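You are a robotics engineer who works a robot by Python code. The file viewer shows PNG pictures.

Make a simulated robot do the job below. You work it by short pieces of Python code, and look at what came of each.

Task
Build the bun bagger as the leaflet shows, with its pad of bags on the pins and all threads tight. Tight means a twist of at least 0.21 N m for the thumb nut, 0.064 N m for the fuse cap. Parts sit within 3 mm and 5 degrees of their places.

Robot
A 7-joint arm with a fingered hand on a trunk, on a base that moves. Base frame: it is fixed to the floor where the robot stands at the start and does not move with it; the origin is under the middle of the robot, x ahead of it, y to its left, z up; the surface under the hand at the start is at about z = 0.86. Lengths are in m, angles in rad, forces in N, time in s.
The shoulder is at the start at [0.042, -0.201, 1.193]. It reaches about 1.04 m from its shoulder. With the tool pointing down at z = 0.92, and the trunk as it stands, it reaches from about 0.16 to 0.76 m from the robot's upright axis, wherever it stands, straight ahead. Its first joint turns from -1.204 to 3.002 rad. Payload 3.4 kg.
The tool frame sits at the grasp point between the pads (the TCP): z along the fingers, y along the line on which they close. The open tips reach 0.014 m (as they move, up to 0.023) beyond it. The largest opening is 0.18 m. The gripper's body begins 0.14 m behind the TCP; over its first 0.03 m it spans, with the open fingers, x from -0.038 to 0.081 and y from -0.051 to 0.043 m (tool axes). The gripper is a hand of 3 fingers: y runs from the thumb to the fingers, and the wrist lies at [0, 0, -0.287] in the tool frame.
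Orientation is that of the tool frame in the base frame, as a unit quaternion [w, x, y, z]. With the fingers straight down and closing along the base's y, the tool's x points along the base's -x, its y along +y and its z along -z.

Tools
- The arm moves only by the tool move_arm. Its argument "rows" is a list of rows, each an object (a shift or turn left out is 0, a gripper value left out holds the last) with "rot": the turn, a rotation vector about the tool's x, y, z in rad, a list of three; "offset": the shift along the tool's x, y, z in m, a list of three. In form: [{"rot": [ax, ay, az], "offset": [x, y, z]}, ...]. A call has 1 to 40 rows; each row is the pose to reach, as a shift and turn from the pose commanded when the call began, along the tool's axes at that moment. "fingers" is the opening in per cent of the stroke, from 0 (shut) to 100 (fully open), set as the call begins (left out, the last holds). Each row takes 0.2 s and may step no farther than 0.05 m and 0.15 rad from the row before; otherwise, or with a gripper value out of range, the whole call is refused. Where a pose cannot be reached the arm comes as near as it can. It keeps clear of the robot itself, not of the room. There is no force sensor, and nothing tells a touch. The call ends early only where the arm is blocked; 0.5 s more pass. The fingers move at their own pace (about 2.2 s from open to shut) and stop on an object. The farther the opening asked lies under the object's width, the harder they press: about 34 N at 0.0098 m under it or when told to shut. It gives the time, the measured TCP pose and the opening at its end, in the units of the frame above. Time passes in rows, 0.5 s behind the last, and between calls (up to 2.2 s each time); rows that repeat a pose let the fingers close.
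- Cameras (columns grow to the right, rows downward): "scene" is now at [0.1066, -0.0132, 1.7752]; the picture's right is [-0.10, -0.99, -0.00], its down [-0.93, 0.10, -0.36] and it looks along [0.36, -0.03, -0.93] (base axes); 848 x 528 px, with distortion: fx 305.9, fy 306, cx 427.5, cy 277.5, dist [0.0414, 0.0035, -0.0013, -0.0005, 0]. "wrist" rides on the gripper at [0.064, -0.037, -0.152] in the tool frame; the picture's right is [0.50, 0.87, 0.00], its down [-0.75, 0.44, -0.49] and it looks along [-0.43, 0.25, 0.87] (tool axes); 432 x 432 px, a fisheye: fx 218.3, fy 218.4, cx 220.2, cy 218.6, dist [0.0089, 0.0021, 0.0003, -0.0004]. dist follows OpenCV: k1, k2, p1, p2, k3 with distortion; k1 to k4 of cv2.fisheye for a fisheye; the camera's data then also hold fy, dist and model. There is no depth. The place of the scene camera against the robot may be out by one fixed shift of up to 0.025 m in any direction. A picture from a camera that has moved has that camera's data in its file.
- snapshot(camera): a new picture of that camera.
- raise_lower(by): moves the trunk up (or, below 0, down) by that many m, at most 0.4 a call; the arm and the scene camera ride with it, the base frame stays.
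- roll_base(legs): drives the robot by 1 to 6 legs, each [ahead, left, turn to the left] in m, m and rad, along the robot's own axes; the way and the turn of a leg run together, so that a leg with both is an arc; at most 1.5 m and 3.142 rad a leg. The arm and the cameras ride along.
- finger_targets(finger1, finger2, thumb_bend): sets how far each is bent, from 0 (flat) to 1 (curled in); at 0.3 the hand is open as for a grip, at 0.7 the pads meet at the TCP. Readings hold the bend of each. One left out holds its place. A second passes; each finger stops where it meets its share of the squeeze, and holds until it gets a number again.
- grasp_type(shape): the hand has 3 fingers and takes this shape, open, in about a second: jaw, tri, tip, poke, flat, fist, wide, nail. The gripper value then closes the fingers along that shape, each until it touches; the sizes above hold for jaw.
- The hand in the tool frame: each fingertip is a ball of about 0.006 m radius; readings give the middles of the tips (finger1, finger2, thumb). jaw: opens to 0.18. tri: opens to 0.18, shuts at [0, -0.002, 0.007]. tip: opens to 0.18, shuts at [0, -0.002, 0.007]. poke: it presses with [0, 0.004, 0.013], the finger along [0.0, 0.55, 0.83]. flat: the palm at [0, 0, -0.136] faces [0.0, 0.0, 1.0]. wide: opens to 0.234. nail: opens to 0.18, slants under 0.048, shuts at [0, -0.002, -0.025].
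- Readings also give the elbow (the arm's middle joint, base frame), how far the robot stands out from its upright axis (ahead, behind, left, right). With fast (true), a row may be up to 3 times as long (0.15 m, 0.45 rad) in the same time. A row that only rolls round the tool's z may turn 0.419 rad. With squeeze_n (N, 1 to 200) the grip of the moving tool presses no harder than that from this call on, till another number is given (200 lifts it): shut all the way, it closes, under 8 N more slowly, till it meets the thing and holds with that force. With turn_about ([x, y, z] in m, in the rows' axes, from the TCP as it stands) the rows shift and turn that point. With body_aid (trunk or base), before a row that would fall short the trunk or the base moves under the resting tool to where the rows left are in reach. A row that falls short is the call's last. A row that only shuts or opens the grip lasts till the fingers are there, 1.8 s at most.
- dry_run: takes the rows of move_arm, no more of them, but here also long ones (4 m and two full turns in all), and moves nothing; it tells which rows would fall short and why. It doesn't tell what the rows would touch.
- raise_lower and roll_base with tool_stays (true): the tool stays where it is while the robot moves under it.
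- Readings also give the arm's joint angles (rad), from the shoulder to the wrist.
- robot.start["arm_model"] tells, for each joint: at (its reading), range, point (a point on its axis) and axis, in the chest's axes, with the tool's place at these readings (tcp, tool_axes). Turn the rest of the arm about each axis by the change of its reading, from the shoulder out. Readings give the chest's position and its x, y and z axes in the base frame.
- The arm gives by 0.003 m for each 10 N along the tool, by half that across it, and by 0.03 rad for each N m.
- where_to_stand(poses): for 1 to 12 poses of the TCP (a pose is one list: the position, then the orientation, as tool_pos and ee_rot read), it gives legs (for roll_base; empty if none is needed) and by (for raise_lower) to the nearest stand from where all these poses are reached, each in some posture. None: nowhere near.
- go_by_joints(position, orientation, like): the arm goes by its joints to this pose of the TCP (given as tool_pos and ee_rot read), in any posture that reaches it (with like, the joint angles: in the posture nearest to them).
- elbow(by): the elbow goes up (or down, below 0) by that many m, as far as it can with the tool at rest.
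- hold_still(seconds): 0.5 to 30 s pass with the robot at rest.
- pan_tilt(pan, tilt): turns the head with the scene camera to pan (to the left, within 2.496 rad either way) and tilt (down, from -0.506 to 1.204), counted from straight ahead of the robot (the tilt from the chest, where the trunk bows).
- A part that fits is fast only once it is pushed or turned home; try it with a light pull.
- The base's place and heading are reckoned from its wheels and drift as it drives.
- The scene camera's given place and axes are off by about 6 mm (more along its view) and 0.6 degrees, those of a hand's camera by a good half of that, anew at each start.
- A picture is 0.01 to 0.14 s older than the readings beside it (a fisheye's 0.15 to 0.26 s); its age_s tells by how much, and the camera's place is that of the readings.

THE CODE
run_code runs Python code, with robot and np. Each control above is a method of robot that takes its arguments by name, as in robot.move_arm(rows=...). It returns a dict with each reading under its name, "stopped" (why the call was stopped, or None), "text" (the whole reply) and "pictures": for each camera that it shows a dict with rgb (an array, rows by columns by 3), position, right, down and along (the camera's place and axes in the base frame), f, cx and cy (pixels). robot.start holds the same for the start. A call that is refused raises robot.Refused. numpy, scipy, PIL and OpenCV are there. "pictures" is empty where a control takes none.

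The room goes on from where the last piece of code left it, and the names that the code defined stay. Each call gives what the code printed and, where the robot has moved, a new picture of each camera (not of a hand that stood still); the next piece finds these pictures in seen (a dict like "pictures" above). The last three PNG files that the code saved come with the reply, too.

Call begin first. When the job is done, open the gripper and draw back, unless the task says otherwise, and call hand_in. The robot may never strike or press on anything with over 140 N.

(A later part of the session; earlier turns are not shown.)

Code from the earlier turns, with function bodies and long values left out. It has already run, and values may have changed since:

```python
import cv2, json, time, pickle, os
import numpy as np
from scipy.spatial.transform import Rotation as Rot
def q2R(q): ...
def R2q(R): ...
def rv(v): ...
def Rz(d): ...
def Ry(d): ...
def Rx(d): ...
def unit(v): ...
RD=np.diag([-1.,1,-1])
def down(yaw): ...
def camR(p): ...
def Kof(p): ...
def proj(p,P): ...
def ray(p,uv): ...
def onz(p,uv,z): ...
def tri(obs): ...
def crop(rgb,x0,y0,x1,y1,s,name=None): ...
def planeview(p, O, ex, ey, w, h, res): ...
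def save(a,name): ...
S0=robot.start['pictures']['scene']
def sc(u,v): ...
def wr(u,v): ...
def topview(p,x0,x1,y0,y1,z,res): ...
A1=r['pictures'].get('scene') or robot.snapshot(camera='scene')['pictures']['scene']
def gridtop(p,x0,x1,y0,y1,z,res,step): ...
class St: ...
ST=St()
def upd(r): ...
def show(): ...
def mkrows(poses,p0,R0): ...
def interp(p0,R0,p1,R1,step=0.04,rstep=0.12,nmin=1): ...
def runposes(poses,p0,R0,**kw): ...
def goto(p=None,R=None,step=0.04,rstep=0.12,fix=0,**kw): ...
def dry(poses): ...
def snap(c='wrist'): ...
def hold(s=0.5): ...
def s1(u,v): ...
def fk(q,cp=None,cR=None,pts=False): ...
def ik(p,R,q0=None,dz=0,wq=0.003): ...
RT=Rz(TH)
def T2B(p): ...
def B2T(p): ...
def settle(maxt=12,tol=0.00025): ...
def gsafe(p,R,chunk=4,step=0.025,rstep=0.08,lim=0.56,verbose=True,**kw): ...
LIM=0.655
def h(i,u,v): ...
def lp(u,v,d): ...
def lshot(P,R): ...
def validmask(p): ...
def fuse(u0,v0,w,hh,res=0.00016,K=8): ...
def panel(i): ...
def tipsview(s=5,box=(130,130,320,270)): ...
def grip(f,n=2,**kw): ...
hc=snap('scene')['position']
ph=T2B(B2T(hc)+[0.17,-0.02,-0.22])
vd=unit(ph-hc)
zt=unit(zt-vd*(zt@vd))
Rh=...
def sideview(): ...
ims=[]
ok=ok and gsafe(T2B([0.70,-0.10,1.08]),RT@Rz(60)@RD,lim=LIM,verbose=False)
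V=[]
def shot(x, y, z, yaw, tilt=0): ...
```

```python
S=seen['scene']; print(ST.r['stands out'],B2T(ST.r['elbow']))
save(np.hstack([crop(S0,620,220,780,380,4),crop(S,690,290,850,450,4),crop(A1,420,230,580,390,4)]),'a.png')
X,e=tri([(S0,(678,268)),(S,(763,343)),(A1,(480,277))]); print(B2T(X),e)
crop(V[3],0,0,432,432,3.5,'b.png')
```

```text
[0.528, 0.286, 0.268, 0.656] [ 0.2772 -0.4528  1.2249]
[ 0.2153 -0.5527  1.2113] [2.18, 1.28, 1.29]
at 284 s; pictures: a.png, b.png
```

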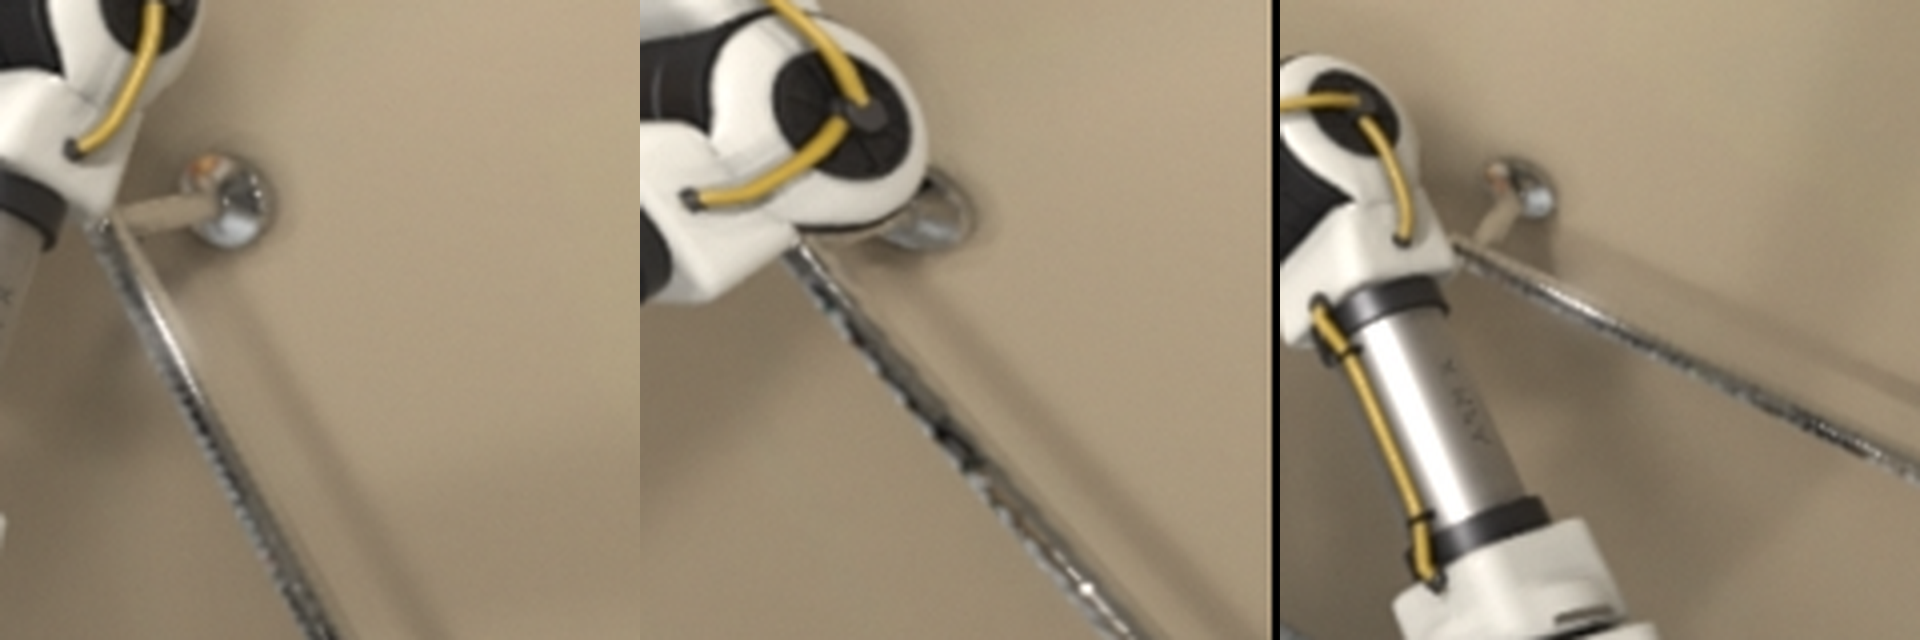

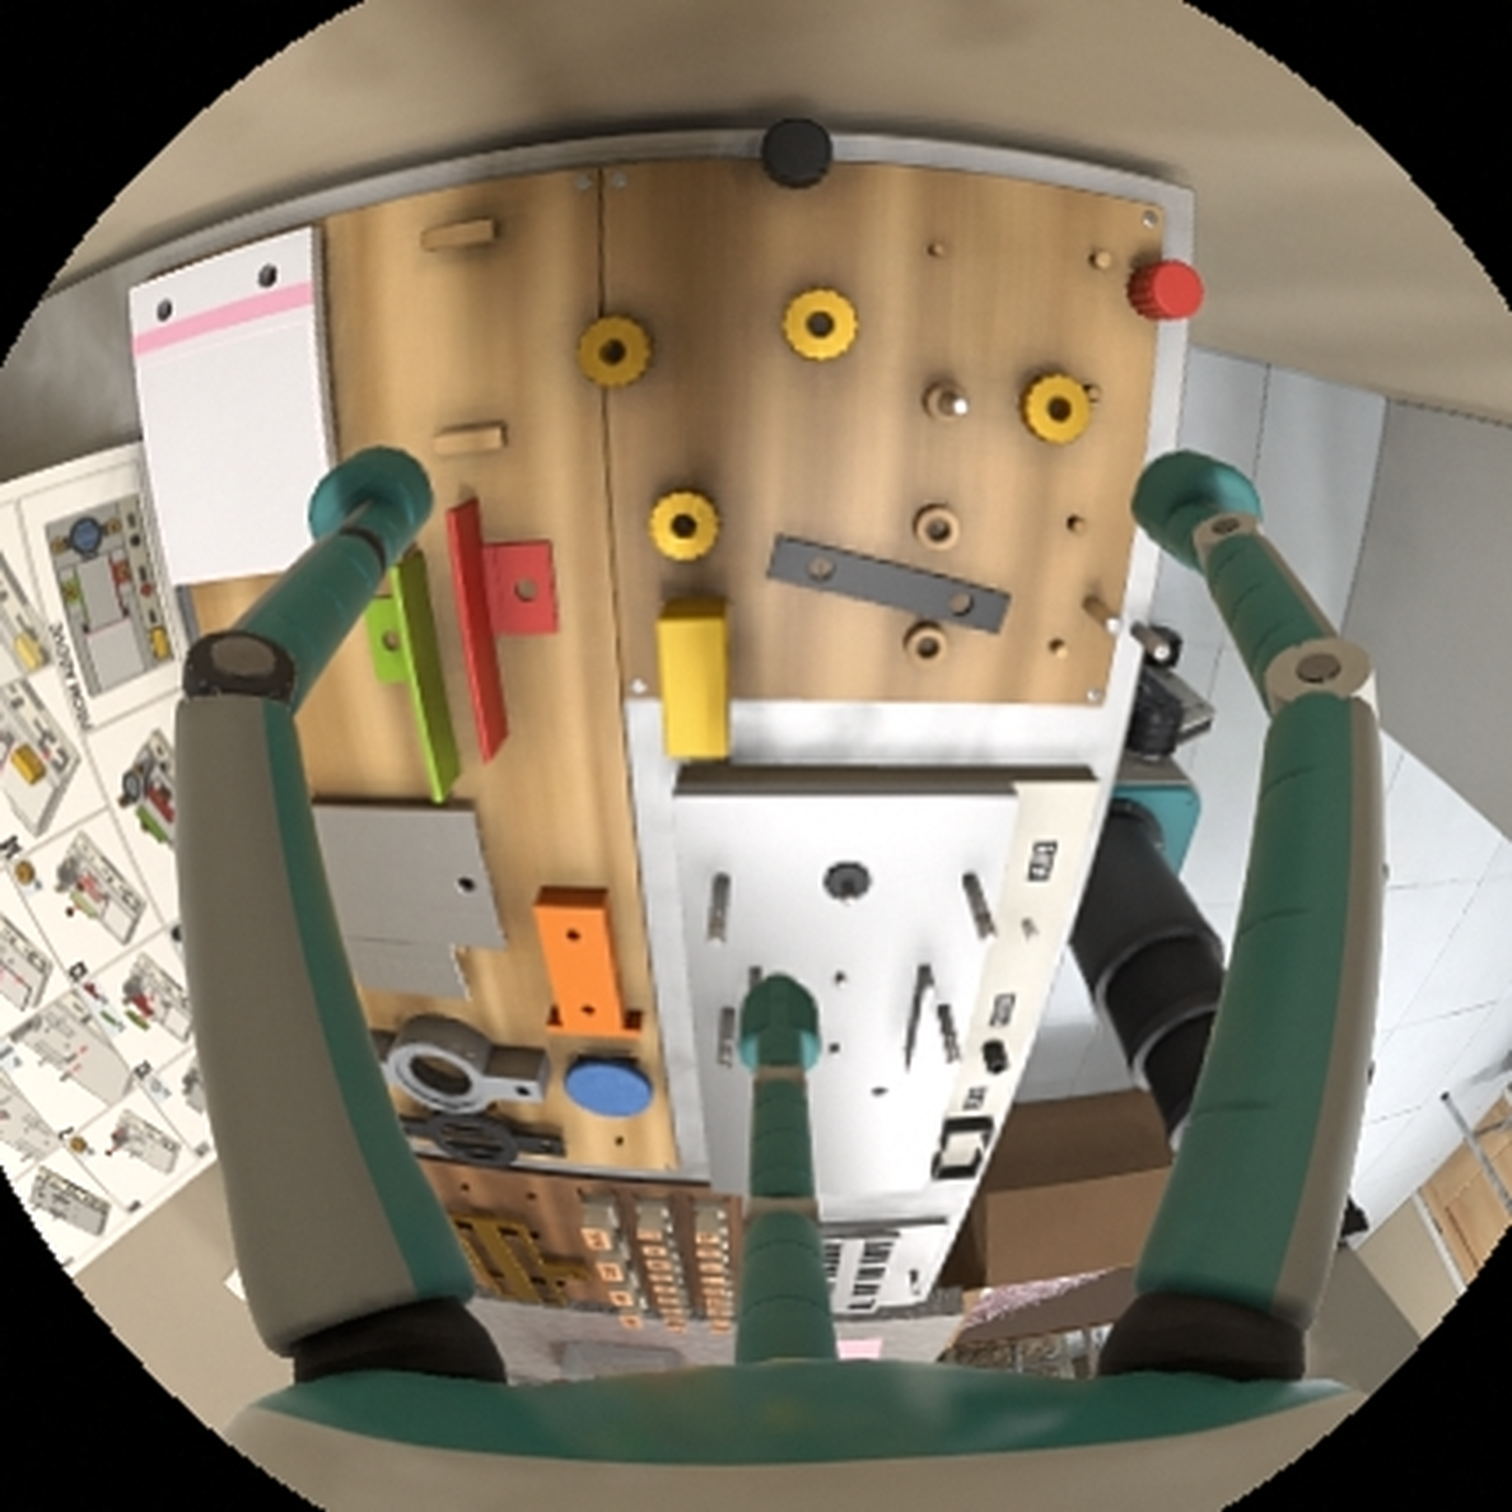

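```python
print(ST.r['chest axes'])
gsafe(T2B([0.76,-0.30,1.04]),RT@Rz(60)@RD,lim=0.67,verbose=True); settle()
upd(robot.pan_tilt(pan=-1.2,tilt=0.9)); settle(); Ra=snap('scene')
r=upd(robot.raise_lower(by=0.15,tool_stays=True)); hold(3); settle(); show(); Rb=snap('scene')
save(np.vstack([Ra['rgb'],Rb['rgb']]),'a.png')
```

```text
[[0.9903, 0.1275, -0.0555], [-0.1273, 0.9918, 0.0064], [0.0559, 0.0007, 0.9984]]
[ 0.6975 -0.3352  1.0283] [ 0.3644 -0.4282  1.2331] 0.632 [ 1.688  1.267 -1.377  1.473 -1.583  1.826  0.723] 0.0059
[ 0.7561 -0.3007  1.04  ] [ 0.4261 -0.3992  1.2384] 0.605 [ 1.702  1.089 -1.368  1.309 -1.613  1.838  0.735] 0.0055
p [ 0.7915 -0.1967  1.0395] z [ 0.002  0.001 -1.   ] y [-0.926  0.377 -0.001] w 0.1777 q [ 1.44   1.082 -1.459  1.293 -1.635  1.545  0.724] elb [0.4633, -0.3386, 1.3409] trunk [-0.473, 0.069] t 300.1
at 300 s; pictures: scene, wrist, a.png
```

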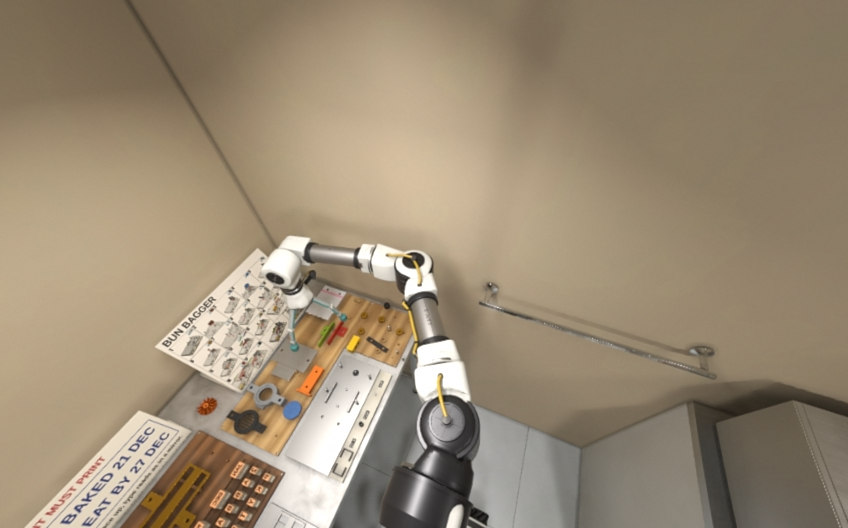

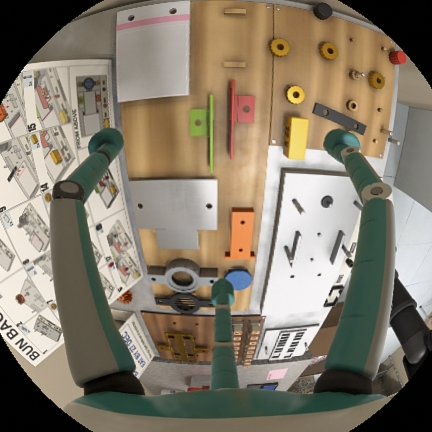

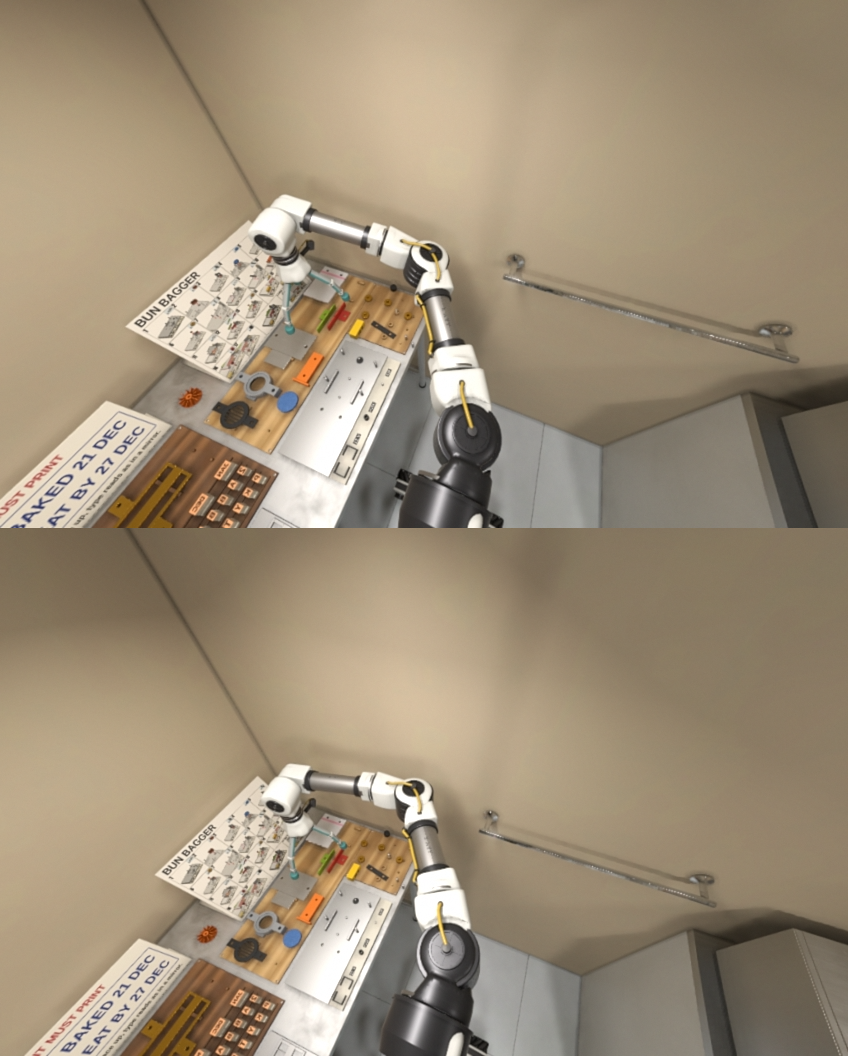

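```python
for n,a,b in [('end',(503,277),(479,831-528)),('mount',(515,262),(491,816-528)),('end2',(798,360),(716,904-528)),('mount2',(775,330),(701,879-528))]:
    X,e=tri([(Ra,a),(Rb,b)]); print(n,B2T(X),e)
X,e=tri([(Ra,(515,262)),(Rb,(491,288)),(S0,(678,268)),(A1,(480,277))]); print(B2T(X),e)
print('elbow px',proj(Rb,np.array(ST.r['elbow'])))
print('wall/table', B2T(onz(V[3],(1190/3.5,190/3.5),0.86)),B2T(onz(V[3],(700/3.5,128/3.5),0.86)))
upd(robot.pan_tilt(pan=-0.35,tilt=1.1))
LIM=0.668
for a in [(0.62,-0.36,1.02,60),(0.58,-0.2,1.02,60),(0.58,-0.02,1.02,60),(0.60,-0.05,1.02,150),(0.58,-0.25,1.02,150),(0.58,-0.38,1.02,150),(0.76,-0.38,1.02,150),(0.78,-0.22,1.02,150),(0.78,-0.02,1.02,150)]:
    ok=shot(*a); print(B2T(ST.r['elbow']),ST.r['stands out'][3],ST.q)
    if not ok or ST.r['elbow'][2]<1.31: break
show(); print(len(V))
```

```text
end [ 0.2354 -0.5102  1.1823] [0.03, 0.02]
mount [ 0.2148 -0.6014  1.1532] [0.06, 0.05]
end2 [-0.3798 -0.5097  1.1811] [0.78, 0.61]
mount2 [-0.3499 -0.5663  1.1909] [0.25, 0.2]
[ 0.2167 -0.5612  1.2016] [1.52, 1.17, 2.41, 0.87]
elbow px [408.6956 282.7596]
wall/table [ 0.4472 -0.5522  0.86  ] [ 0.6472 -0.5559  0.86  ]
[ 0.2764 -0.4513  1.3514] 0.65 [ 1.332  1.464 -1.447  1.658 -1.613  1.456  0.71 ]
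[ 0.323  -0.4403  1.3441] 0.649 [ 1.311  1.337 -1.436  2.011 -1.684  1.489  1.201]
[ 0.4673 -0.3524  1.3137] 0.557 [ 1.374  0.892 -1.489  2.075 -1.724  1.569  1.696]
[ 0.4508 -0.3688  1.3297] 0.574 [ 1.429  0.955 -1.543  2.009 -1.682  1.531 -0.003]
[ 0.291  -0.452   1.3508] 0.656 [ 1.37   1.426 -1.506  1.957 -1.656  1.456 -0.515]
[ 0.2335 -0.4572  1.3661] 0.657 [ 1.321  1.576 -1.471  1.73  -1.6    1.417 -0.894]
[ 0.4012 -0.4067  1.3428] 0.628 [ 1.393  1.119 -1.452  1.126 -1.628  1.494 -1.054]
[ 0.4547 -0.3672  1.3325] 0.571 [ 1.396  0.937 -1.443  1.297 -1.674  1.527 -0.696]
[ 0.5321 -0.2772  1.3237] 0.486 [ 1.396  0.635 -1.457  1.37  -1.717  1.55  -0.323]
p [0.7736 0.0833 1.0206] z [ 0. -0. -1.] y [-0.382 -0.924  0.   ] w 0.1777 q [ 1.396  0.635 -1.457  1.37  -1.717  1.55  -0.323] elb [0.5644, -0.2034, 1.3237] trunk [-0.482, 0.06] t 347.0
13
at 347 s; pictures: scene, wrist
```

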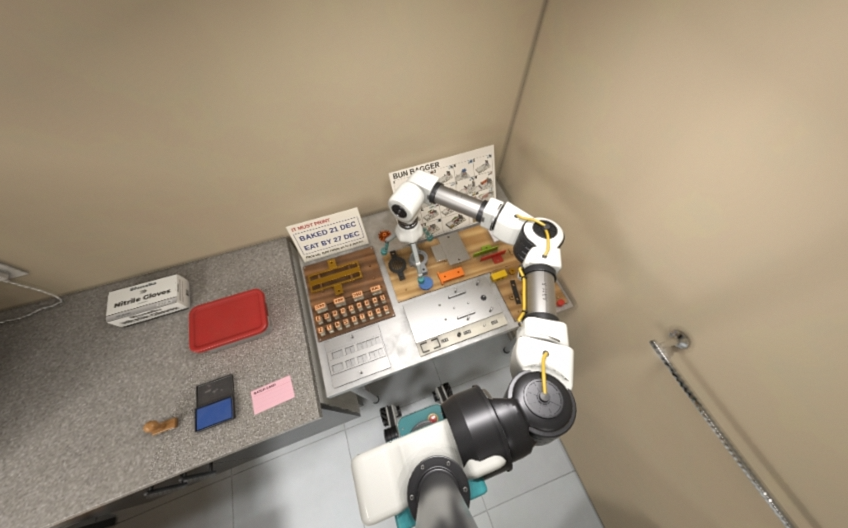

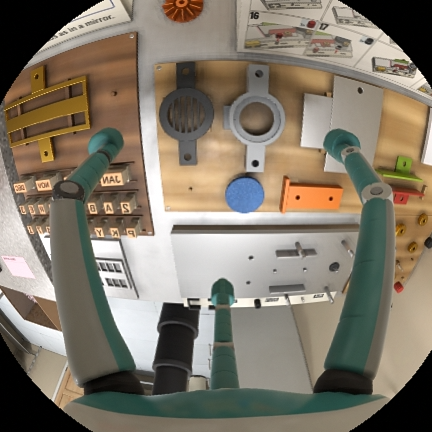

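```python
for a in [(0.86,-0.02,0.99,150,-12),(0.80,-0.12,0.99,240),(0.78,-0.30,1.0,240),(0.64,-0.38,0.99,240),(0.60,-0.20,0.99,240),(0.56,-0.12,0.98,150,15),(0.56,-0.26,0.98,150,15),(0.54,-0.38,0.98,150,10),(0.68,-0.40,0.98,105,10),(0.80,-0.38,0.99,105,10),(0.80,-0.22,0.99,105,15),(0.78,-0.06,0.99,105,15),(0.80,-0.06,1.0,0),(0.78,-0.30,1.0,0),(0.58,-0.38,0.99,0),(0.56,-0.20,0.99,20)]:
    ok=shot(*a)
    if not ok or ST.r['elbow'][2]<1.27: print('stop',a,ST.r['elbow']); break
show(); print(len(V))
pickle.dump(V,open('/workdir/V.pkl','wb'))
```

```text
stop (0.8, -0.06, 1.0, 0) [0.5455, -0.2002, 1.2504]
p [0.8016 0.0452 1.001 ] z [-0.004 -0.002 -1.   ] y [-0.134  0.991 -0.002] w 0.1778 q [ 1.155  0.613 -1.051  1.292 -1.977  1.726  2.119] elb [0.5455, -0.2002, 1.2504] trunk [-0.475, 0.068] t 412.2
26
at 412 s; pictures: scene, wrist
```

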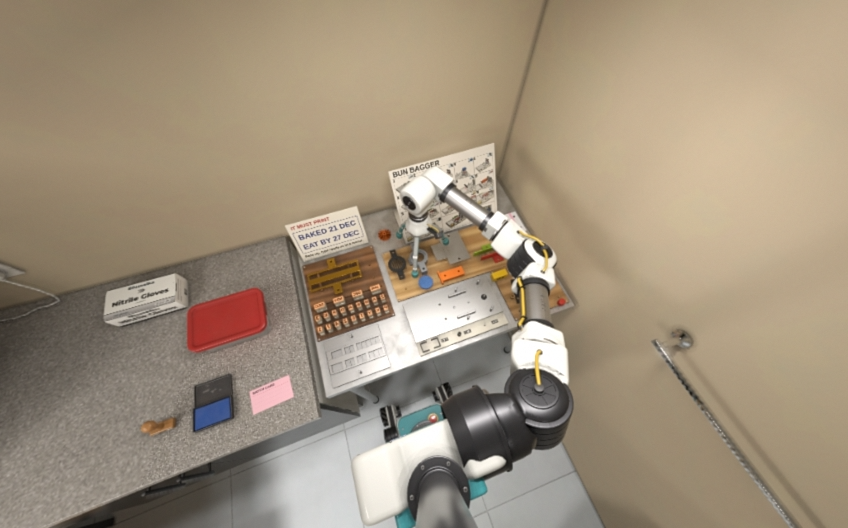

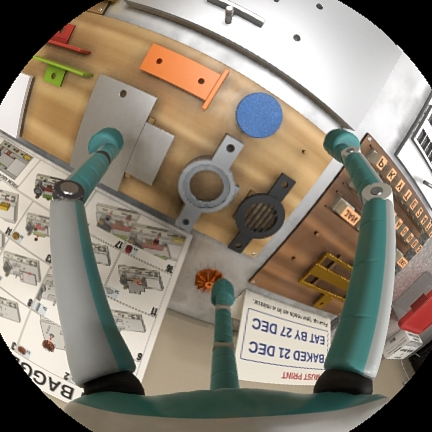

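```python
src = r'''
from scipy.sparse import lil_matrix
_yy,_xx=np.mgrid[:432,:432]
CIRC=((np.hypot(_xx-220,_yy-218)<243)&(_xx>2)&(_xx<429)&(_yy>2)&(_yy<385))
def openmask():
    f=np.zeros((432,432),np.uint8)
    cv2.fillPoly(f,[np.array([(84,130),(110,122),(128,140),(112,175),(90,205),(105,290),(142,372),(142,400),(70,400),(52,290),(48,180),(70,170)])],1)
    cv2.fillPoly(f,[np.array([(206,274),(240,274),(244,400),(206,400)])],1)
    cv2.fillPoly(f,[np.array([(320,126),(356,124),(368,165),(396,182),(400,260),(378,400),(308,400),(320,360),(352,260),(356,200),(322,160)])],1)
    return CIRC&(f==0)
OPENMASK=openmask()
def tv(p,x0,x1,y0,y1,z,res):
    # top view in table frame, far side up
    return planeview(p,T2B([x1,y1,z]),T2B([0,-1,0]),T2B([-1,0,0]),y1-y0,x1-x0,res)
'''
open('/workdir/lib4.py','w').write(src); exec(src)
sift=cv2.SIFT_create(nfeatures=0,contrastThreshold=0.02,edgeThreshold=6)
X0,X1,Y0,Y1,RES,Z0=0.43,1.15,-0.57,0.42,0.0007,0.875
def feats(p,mask=OPENMASK):
    u=(np.arange(int((Y1-Y0)/RES))+.5)*RES; v=(np.arange(int((X1-X0)/RES))+.5)*RES
    P=np.stack(np.broadcast_arrays(X1-v[:,None],Y1-u[None,:],Z0),-1)@RT.T
    m=proj(p,P).astype(np.float32)
    im=cv2.remap(np.asarray(p['rgb']),m[...,0],m[...,1],cv2.INTER_CUBIC)
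    mk=cv2.remap(mask.astype(np.uint8),m[...,0],m[...,1],cv2.INTER_NEAREST)
    d=np.linalg.norm(P-p['position'],axis=-1); mk=mk*(d<0.45)
    g=cv2.cvtColor(im,cv2.COLOR_RGB2GRAY)
    k=sift.detect(g,cv2.erode(mk.astype(np.uint8),np.ones((9,9)))); k=[a for a in k if 2.5<a.size<22]
    seenp=set(); kk=[]
    for a in k:
        key=(round(a.pt[0]),round(a.pt[1]))
        if key in seenp: continue
        seenp.add(key); a.angle=0; kk.append(a)
    kk,de=sift.compute(g,kk)
    pt=np.array([a.pt for a in kk])-0.25
    Pw=np.c_[X1-(pt[:,1]+.5)*RES,Y1-(pt[:,0]+.5)*RES,np.full(len(pt),Z0)]@RT.T
    de=np.sqrt(de/de.sum(1,keepdims=True))
    return proj(p,Pw),Pw,de
t0=time.time(); FE=[feats(p) for p in V]; print([len(f[0]) for f in FE],time.time()-t0)
par={}
def find(a):
    while par.setdefault(a,a)!=a: a=par[a]
    return a
nm=0
for i in range(len(V)):
    ri=ray(V[i],FE[i][0])
    for j in range(i+1,len(V)):
        rj=ray(V[j],FE[j][0]); b=V[j]['position']-V[i]['position']
        D=np.linalg.norm(FE[i][1][:,None]-FE[j][1][None],axis=-1)
        C=np.cross(ri[:,None],rj[None]); ep=np.abs(C@b)/(np.linalg.norm(C,axis=-1)+1e-6)
        s=np.sqrt(np.maximum(2-2*FE[i][2]@FE[j][2].T,0)); s[(D>0.06)|(ep>0.012)]=2
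        for a in range(len(s)):
            o=np.argsort(s[a])[:2]; 
            if s[a,o[0]]<0.42 and s[a,o[0]]<0.75*s[a,o[1]] and np.argmin(s[:,o[0]])==a:
                par[find((i,a))]=find((j,o[0])); nm+=1
tr={}
for k in list(par): tr.setdefault(find(k),[]).append(k)
TR_=[t for t in tr.values() if len(t)>=3 and len(set(a for a,b in t))==len(t)]
print(nm,len(TR_),np.mean([len(t) for t in TR_]),time.time()-t0)
```

```text
[1154, 1105, 676, 476, 516, 391, 504, 639, 450, 428, 539, 853, 838, 733, 832, 907, 416, 515, 829, 540, 441, 604, 1057, 1314, 1262, 954] 73.45008325576782
10112 1122 4.380570409982175 108.227548122406
at 412 s; pictures: none, as the robot has not moved
```

```python
src = r'''
import scipy.sparse as sp, scipy.sparse.linalg as spl
_W=robot.start['pictures']['wrist']
def fish(X,df=0):
    d=_W['dist']; r=np.hypot(X[...,0],X[...,1])+1e-12; th=np.arctan2(r,X[...,2]); t2=th*th
    td=th*(1+d[0]*t2+d[1]*t2**2+d[2]*t2**3+d[3]*t2**4)
    return np.stack([(_W['f']+df)*X[...,0]/r*td+_W['cx'],(_W['fy']+df)*X[...,1]/r*td+_W['cy']],-1)
def corr(p,he,dv=np.zeros(6)):
    R=camR(p); q=dict(p)
    pos=p['position']+R@he[3:6]+dv[3:]; R=rv(dv[:3])@R@rv(he[:3])
    q['position']=pos; q['right'],q['down'],q['along']=R.T; return q
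def BA(V,vi,pi,uv,X,he,dv,sp_=0.0005,sr=0.0015,it=8,sig=0.4,fitf=False):
    R0=np.array([camR(p) for p in V]); C0=np.array([p['position'] for p in V]); nv=len(V); n=len(vi)
    def res(he,dv,X):
        C=C0+R0@he[3:6]+dv[:,3:]; R=Rot.from_rotvec(dv[:,:3]).as_matrix()@R0@rv(he[:3])
        return (fish(np.einsum('ni,nij->nj',X[pi]-C[vi],R[vi]),he[6])-uv)/sig
    for k in range(it):
        r=res(he,dv,X); e=np.linalg.norm(r,axis=1); w=1/np.sqrt(1+(e/1.5)**2); eps=1e-6
        rows=[];cols=[];vals=[]; ar=np.arange(n)
        def add(J,c):
            for a in range(2): rows.append(2*ar+a); cols.append(c+0*ar); vals.append(J[:,a]*w)
        for a in range(7):
            d=np.zeros(7); d[a]=eps; add((res(he+d,dv,X)-r)/eps,a)
        for a in range(6):
            d=np.zeros(6); d[a]=eps; add((res(he,dv+d,X)-r)/eps,7+6*vi+a)
        for a in range(3):
            d=np.zeros(3); d[a]=eps; add((res(he,dv,X+d)-r)/eps,7+6*nv+3*pi+a)
        N=7+6*nv+3*len(X)
        J=sp.csr_matrix((np.concatenate(vals),(np.concatenate(rows),np.concatenate(cols))),shape=(2*n,N))
        pr=np.r_[[1/0.02]*3,[1/0.01]*3,1/(2 if fitf else 1e-4),np.tile([1/sr]*3+[1/sp_]*3,nv),np.full(3*len(X),3.)]**2
        x=np.r_[he,dv.ravel(),np.zeros(3*len(X))]
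        H=(J.T@J+sp.diags(pr)).tocsc(); g=J.T@(r*w[:,None]).ravel()+pr*x
        d=-spl.spsolve(H,g); he=he+d[:7]; dv=dv+d[7:7+6*nv].reshape(-1,6); X=X+d[7+6*nv:].reshape(-1,3)
    e=np.linalg.norm(res(he,dv,X),axis=1)*sig
    cov=spl.spsolve(H,np.eye(N,7))[:7]
    return he,dv,X,e,np.sqrt(np.diag(cov))
'''
open('/workdir/lib5.py','w').write(src); exec(src)
vi=[];pi=[];uv=[];X=[]
for t in TR_:
    ob=[(V[a],FE[a][0][b]) for a,b in t]; P,e=tri(ob)
    if max(e)>7 or not 0.83<P[2]<1.15: continue
    for (a,b) in t: vi.append(a); pi.append(len(X)); uv.append(FE[a][0][b])
    X.append(P)
vi,pi,uv,X=map(np.array,(vi,pi,uv,X)); print(len(X),len(vi))
he,dv,X,e,sd=BA(V,vi,pi,uv,X,np.zeros(7),np.zeros((len(V),6)))
print(he,sd,np.median(e),(e<1).mean())
k=e<1.2; he,dv,X,e,sd=BA(V,vi[k],pi[k],uv[k],X,he,dv,sig=0.3); vi,pi,uv=vi[k],pi[k],uv[k]
print(he,sd,np.median(e)); print('dv std',dv.std(0)); print((dv*1000).round(1))
he2,dv2,X2,e2,sd2=BA(V,vi,pi,uv,X,he,dv,sig=0.3,fitf=True); print(he2,sd2,np.median(e2))
```

```text
1042 4589
[-0.0004 -0.0012 -0.0032 -0.0018  0.0034  0.0005  0.    ] [0.0004 0.0005 0.0007 0.0001 0.0005 0.0009 0.0001] 0.20480405414219285 0.9265635214643714
[-0.0005 -0.0011 -0.0033 -0.0018  0.0033  0.0007  0.    ] [0.0004 0.0005 0.0007 0.0001 0.0005 0.0009 0.0001] 0.17771616700941428
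dv std [0.0008 0.001  0.0008 0.0005 0.0005 0.0006]
[[ 0.8  0.  -1.7  0.1 -0.7 -0.7]
 [ 1.5 -2.   0.8 -0.4  0.6  0.4]
 [-0.2 -0.5  1.8 -0.7  0.1  0.1]
 [ 0.4  0.  -0.1 -0.3  0.2 -0.6]
 [ 0.1  0.6  0.4 -0.4  0.3  0.2]
 [-0.2  0.7 -0.5 -0.  -0.6  0.6]
 [ 0.7  0.2 -0.3  0.5  0.1  0.1]
 [-0.6 -0.4  0.1  0.  -0.2 -0.9]
 [-0.3  2.2  0.8 -0.5 -0.3  1.7]
 [-0.8  1.1  1.1 -0.6 -0.1  0. ]
 [ 0.3 -1.   0.7 -0.2 -0.3 -0.3]
 [-0.5  0.5 -0.9  0.5  0.7 -0.7]
 [ 0.4  0.3 -0.3  0.1  0.8 -0.7]
 [ 0.3 -1.  -0.1  0.3  0.5 -0.3]
 [ 0.6 -0.1 -0.2  0.1 -0.2  0.4]
 [ 0.  -0.5 -0.   0.3 -0.5 -0.2]
 [-0.   0.1  0.5  0.5 -0.1 -0.2]
 [-0.9  0.  -0.3  0.3  0.  -0.5]
 [ 0.2 -0.9 -0.9  0.2 -0.5  1. ]
 [ 1.8 -1.7 -1.8  0.2  0.4  0.4]
 [-0.3 -0.2 -0.1 -0.2  0.9  0.4]
 [-0.5  0.6  0.2 -0.2 -0.8 -0.4]
 [-0.7 -2.9 -0.3  1.3  0.4 -0.2]
 [ 1.1 -0.3  1.3  0.5  0.  -0.1]
 [-1.6  0.2 -1.1 -1.4  0.1 -0.5]
 [ 0.9 -0.2  0.9  0.  -0.7  0.9]]
[-0.0004 -0.0011 -0.0033 -0.0018  0.0033  0.0006  0.0646] [0.0004 0.0005 0.0007 0.0001 0.0005 0.0009 0.1114] 0.17734193530652842
at 412 s; pictures: none, as the robot has not moved
```

```python
HE=he.copy(); VC=[corr(p,HE,d) for p,d in zip(V,dv)]
for p in VC: p['mask']=OPENMASK
XT=B2T(X); MAPX=X.copy()
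import collections
sel=(XT[:,0]<0.92)&(XT[:,1]<0.1)
hh,ed=np.histogram(XT[sel,2],bins=np.arange(0.85,0.94,0.001)); print([(round(a,3),int(b)) for a,b in zip(ed,hh) if b>1])
for i,p in enumerate(VC): print(i,B2T(p['position']).round(3),B2T(p['along']).round(2))
def gtv(p,x0,x1,y0,y1,z,res,step=0.02):
    im=tv(p,x0,x1,y0,y1,z,res).copy(); return ticks(im,x0,x1,y0,y1,res,step)
def ticks(im,x0,x1,y0,y1,res,step=0.02):
    im=np.ascontiguousarray(np.clip(im,0,255).astype(np.uint8))
    for x in np.arange(np.ceil(x0/step-1e-6)*step,x1,step):
        v=int(round((x1-x)/res)); cv2.line(im,(0,v),(8,v),(255,0,255),1); cv2.putText(im,'%d'%round(x*1000),(10,v+4),0,0.4,(255,0,255),1)
    for y in np.arange(np.ceil(y0/step-1e-6)*step,y1,step):
        u=int(round((y1-y)/res)); cv2.line(im,(u,0),(u,8),(255,0,255),1); cv2.putText(im,'%d'%round(y*1000),(u-14,20),0,0.4,(255,0,255),1)
    return im
save(np.hstack([gtv(VC[i],0.43,0.76,-0.57,-0.30,0.89,0.0004) for i in (20,16,9)]),'a.png')
```

```text
[(np.float64(0.854), 2), (np.float64(0.86), 4), (np.float64(0.862), 4), (np.float64(0.864), 3), (np.float64(0.865), 6), (np.float64(0.866), 17), (np.float64(0.867), 5), (np.float64(0.868), 23), (np.float64(0.869), 21), (np.float64(0.87), 17), (np.float64(0.871), 14), (np.float64(0.872), 13), (np.float64(0.873), 14), (np.float64(0.874), 16), (np.float64(0.875), 10), (np.float64(0.876), 12), (np.float64(0.877), 15), (np.float64(0.878), 13), (np.float64(0.879), 11), (np.float64(0.88), 26), (np.float64(0.881), 48), (np.float64(0.882), 32), (np.float64(0.883), 15), (np.float64(0.884), 13), (np.float64(0.885), 20), (np.float64(0.886), 16), (np.float64(0.887), 14), (np.float64(0.888), 4), (np.float64(0.889), 2), (np.float64(0.89), 4), (np.float64(0.891), 5), (np.float64(0.892), 7), (np.float64(0.893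), 6), (np.float64(0.894), 8), (np.float64(0.895), 8), (np.float64(0.896), 7), (np.float64(0.897), 6), (np.float64(0.898), 4), (np.float64(0.899), 2), (np.float64(0.903), 2), (np.float64(0.907), 3), (np.float64(0.937), 2)]
0 [ 0.801 -0.092  1.171] [ 0.    0.5  -0.87]
1 [ 0.802 -0.268  1.172] [-0.    0.49 -0.87]
2 [ 0.783 -0.43   1.172] [ 0.    0.49 -0.87]
3 [ 0.621 -0.451  1.171] [ 0.    0.49 -0.87]
4 [ 0.621 -0.429  1.173] [ 0.    0.49 -0.87]
5 [ 0.583 -0.27   1.172] [ 0.01  0.49 -0.87]
6 [ 0.579 -0.087  1.172] [ 0.01  0.49 -0.87]
7 [ 0.672 -0.047  1.174] [-0.5   0.   -0.87]
8 [ 0.652 -0.247  1.173] [-0.49  0.   -0.87]
9 [ 0.65  -0.376  1.172] [-0.49  0.   -0.87]
10 [ 0.829 -0.375  1.173] [-0.49 -0.   -0.87]
11 [ 0.852 -0.216  1.174] [-0.49  0.   -0.87]
12 [ 0.85  -0.019  1.173] [-0.49  0.   -0.87]
13 [ 0.963 -0.015  1.123] [-0.66 -0.   -0.75]
14 [ 0.796 -0.049  1.142] [-0.   -0.49 -0.87]
15 [ 0.777 -0.228  1.151] [ 0.   -0.49 -0.87]
16 [ 0.637 -0.307  1.142] [ 0.   -0.49 -0.87]
17 [ 0.6   -0.13   1.143] [-0.01 -0.49 -0.87]
18 [ 0.589 -0.115  1.144] [-0.25 -0.   -0.97]
19 [ 0.589 -0.255  1.144] [-0.25 -0.   -0.97]
20 [ 0.584 -0.378  1.143] [-0.33  0.01 -0.94]
21 [ 0.71  -0.428  1.144] [-0.23  0.24 -0.94]
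22 [ 0.83  -0.406  1.153] [-0.23  0.24 -0.94]
23 [ 0.822 -0.239  1.156] [-0.18  0.18 -0.97]
24 [ 0.803 -0.077  1.156] [-0.17  0.18 -0.97]
25 [ 0.74  -0.097  1.153] [ 0.42  0.25 -0.87]
at 412 s; pictures: none, as the robot has not moved
```

View /workdir/runs/start0/a.png

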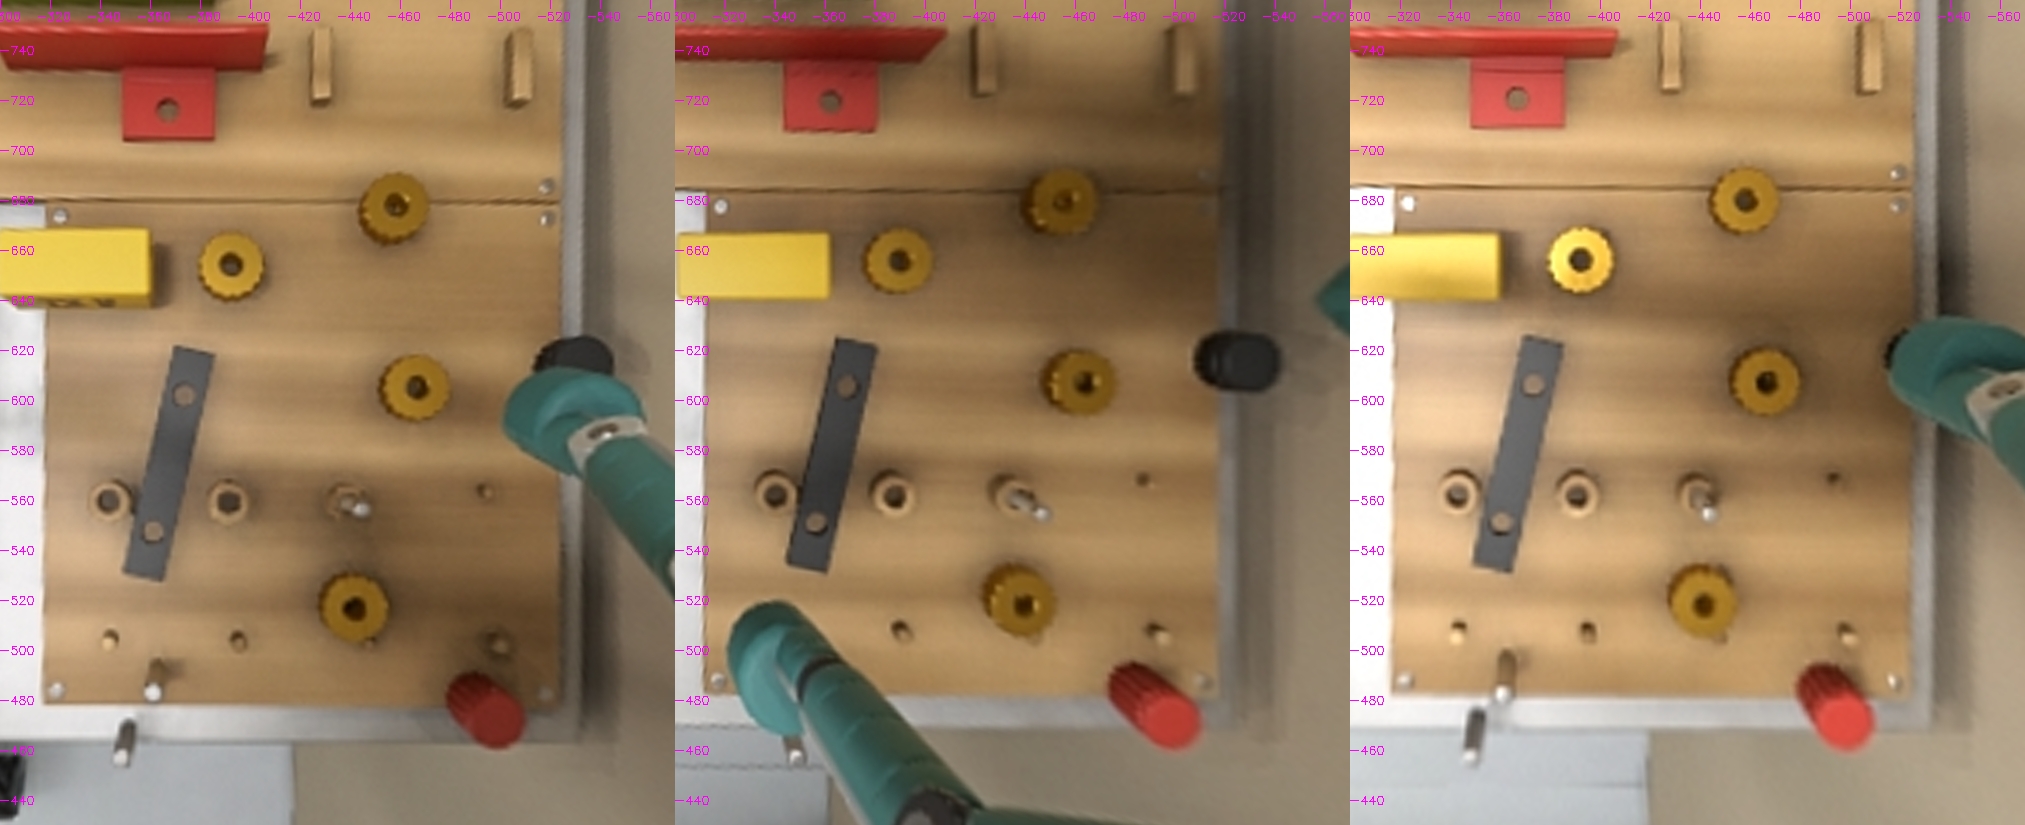

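```python
def pick(views,box,z,res,pts):
    x0,x1,y0,y1=box; W=int(round((y1-y0)/res)); ob=[]
    for u,v in pts:
        k=int(u//W); p=views[k]; P=T2B([x1-v*res,y1-(u-k*W)*res,z]); ob.append((p,proj(p,P)))
    X,e=tri(ob); return B2T(X),e
vs=[VC[i] for i in (20,16,9)]; bx=(0.43,0.76,-0.57,-0.30)
for n,pts in dict(nutA=[(231,265),(899,260),(1580,260)],nutB=[(397,204),(1066,201),(1746,201)],nutC=[(417,387),(1084,382),(1767,382)],nutD=[(354,608),(1024,605),(1704,605)],fuse=[(361,510),(1043,514),(1709,513)],pin1=[(153,692),(1503,693)],pin2=[(121,758),(797,755),(1472,758)],cap=[(498,720),(1173,720),(1846,720)],bar1=[(184,394),(846,385),(1533,384)],bar2=[(153,531),(816,522),(1501,522)],screw=[(60,216),(721,207),(1408,203)],screw2=[(547,694),(1204,682),(1894,682)],sock=[(229,501),(894,496),(1577,496)],batt=[(151,229),(829,234),(1500,234)]).items():
    print(n,*pick(vs,bx,0.89,0.0004,pts))
save(np.hstack([gtv(VC[i],0.43,0.67,-0.57,-0.32,0.87,0.0004) for i in (3,21,17)]),'b.png')
```

```text
nutA [ 0.6565 -0.3927  0.8809] [0.21, 0.19, 0.23]
nutB [ 0.6806 -0.4604  0.8836] [0.33, 0.18, 0.24]
nutC [ 0.6059 -0.4701  0.8799] [0.21, 0.14, 0.17]
nutD [ 0.515  -0.4432  0.8834] [0.11, 0.07, 0.03]
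fuse [ 0.5574 -0.4419  0.8989] [0.35, 0.22, 0.43]
pin1 [ 0.484  -0.3613  0.8921] [0.01, 0.01]
pin2 [ 0.457  -0.3487  0.8897] [0.34, 0.49, 0.22]
cap [ 0.4728 -0.4982  0.8914] [0.26, 0.06, 0.21]
bar1 [ 0.6037 -0.3731  0.8712] [0.18, 0.08, 0.12]
bar2 [ 0.5452 -0.3598  0.8726] [0.23, 0.09, 0.23]
screw [ 0.6808 -0.3194  0.8693] [0.17, 0.24, 0.12]
screw2 [ 0.4738 -0.53    0.8675] [0.76, 0.06, 0.6]
sock [ 0.5581 -0.3917  0.8781] [0.52, 0.22, 0.26]
batt [ 0.666  -0.3605  0.8962] [0.41, 0.35, 0.11]
at 412 s; pictures: b.png
```

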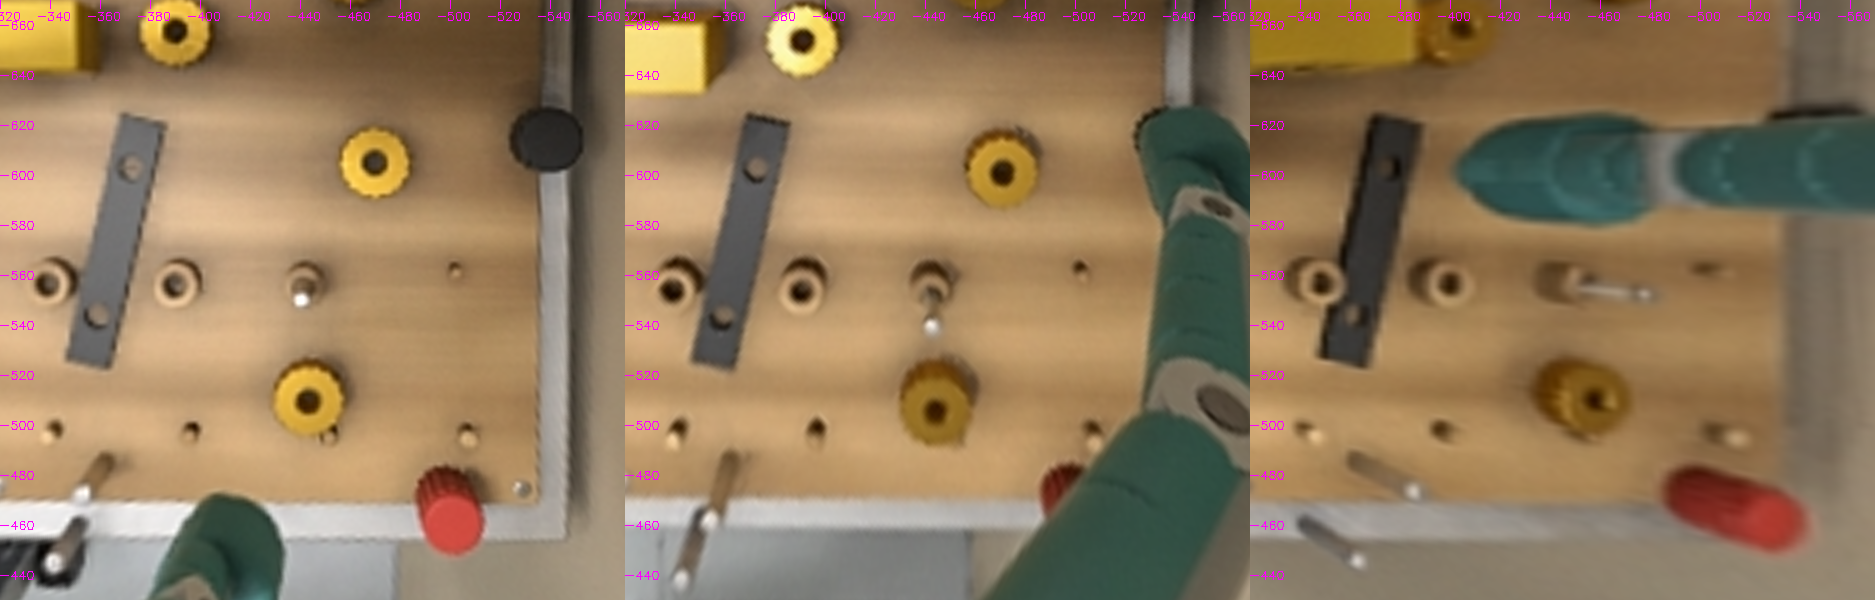

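```python
bx=(0.44,0.68,-0.30,0.07); vs=[VC[i] for i in (19,5,17,18)]
ims=[gtv(p,*bx,0.885,0.0004) for p in vs]
save(np.vstack([np.hstack(ims[:2]),np.hstack(ims[2:])]),'base1.png')
```

```text
at 412 s; pictures: base1.png
```

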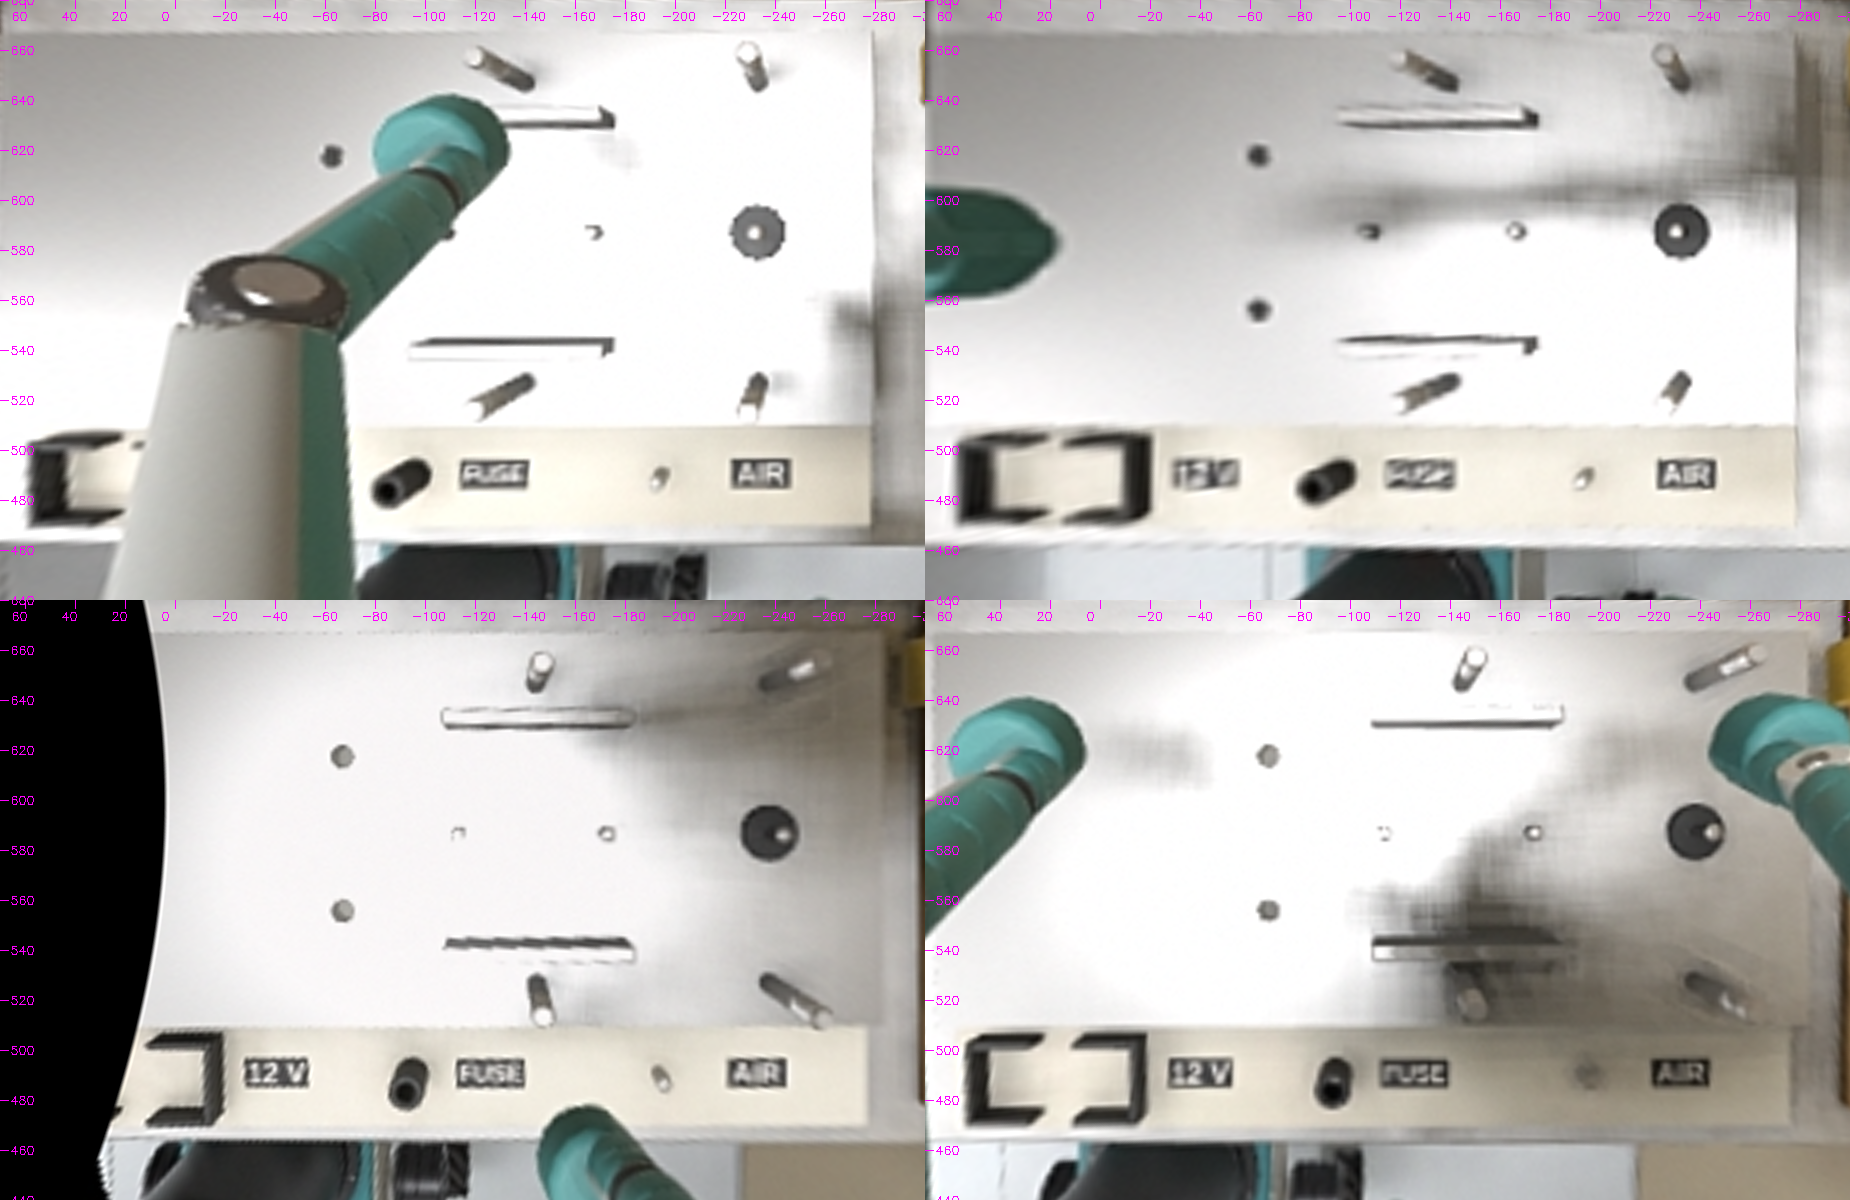

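```python
def pick2(views,ncol,box,z,res,pts):
    x0,x1,y0,y1=box; W=int(round((y1-y0)/res)); H=int(round((x1-x0)/res)); ob=[]
    for u,v in pts:
        k=int(u//W); j=int(v//H); p=views[j*ncol+k]; P=T2B([x1-(v-j*H)*res,y1-(u-k*W)*res,z]); ob.append((p,proj(p,P)))
    X,e=tri(ob); return (B2T(X)*1000).round(1),e
for n,pts in dict(studFM=[(477,56),(1403,60),(541,664),(1474,661)],studFR=[(748,53),(1665,55),(818,660),(1755,656)],studNM=[(480,408),(1405,402),(541,1014)],studNR=[(748,410),(1670,403),(820,1016)],shaft=[(753,232),(1676,232),(784,834),(1713,832)],disc=[(758,232),(1681,231),(769,832),(1696,831)],holeF=[(332,156),(1258,156),(342,756),(1268,756)],holeN=[(1258,310),(342,911),(1268,910)],fuseh=[(386,491),(1312,489),(405,1092),(1333,1089)],air=[(656,484),(1579,481),(663,1082)],peg1=[(1363,231),(459,833),(1386,833)],peg2=[(590,232),(1513,231),(609,833),(1536,833)],labAIR=[(760,473),(1685,473),(757,1073),(1680,1073)],railF=[(599,108),(1523,108),(634,710),(1562,706)]).items():
    print(n,*pick2(vs,2,bx,0.885,0.0004,pts))
bx=(0.68,0.93,-0.29,0.10); vs=[VC[i] for i in (24,12,25,0)]
ims=[gtv(p,*bx,0.885,0.0004) for p in vs]
save(np.vstack([np.hstack(ims[:2]),np.hstack(ims[2:])]),'far1.png')
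```

```text
studFM [ 645.1 -143.7  928.8] [0.74, 0.21, 0.13, 0.69]
studFR [ 645.2 -233.7  933.9] [0.43, 0.2, 0.54, 0.69]
studNM [ 528.6 -143.8  927.4] [0.06, 0.07, 0.02]
studNR [ 529.4 -234.5  932.5] [0.57, 0.45, 0.14]
shaft [ 587.3 -233.5  908.1] [0.16, 0.38, 0.3, 0.09]
disc [ 587.5 -233.8  894.4] [0.28, 0.14, 0.16, 0.14]
holeF [616.8 -68.6 892.7] [0.1, 0.1, 0.26, 0.06]
holeN [556.8 -68.6 892.4] [0.09, 0.05, 0.09]
fuseh [489.8 -94.3 899.8] [0.2, 0.23, 0.11, 0.43]
air [ 489.5 -193.7  891.4] [0.53, 0.26, 0.33]
peg1 [ 587.3 -114.5  901.2] [0.04, 0.34, 0.34]
peg2 [ 587.3 -171.   900.2] [0.17, 0.18, 0.29, 0.31]
labAIR [ 489.7 -233.7  882. ] [0.06, 0.12, 0.23, 0.21]
railF [ 632.3 -178.1  910.6] [0.28, 0.25, 0.25, 0.48]
at 412 s; pictures: far1.png
```

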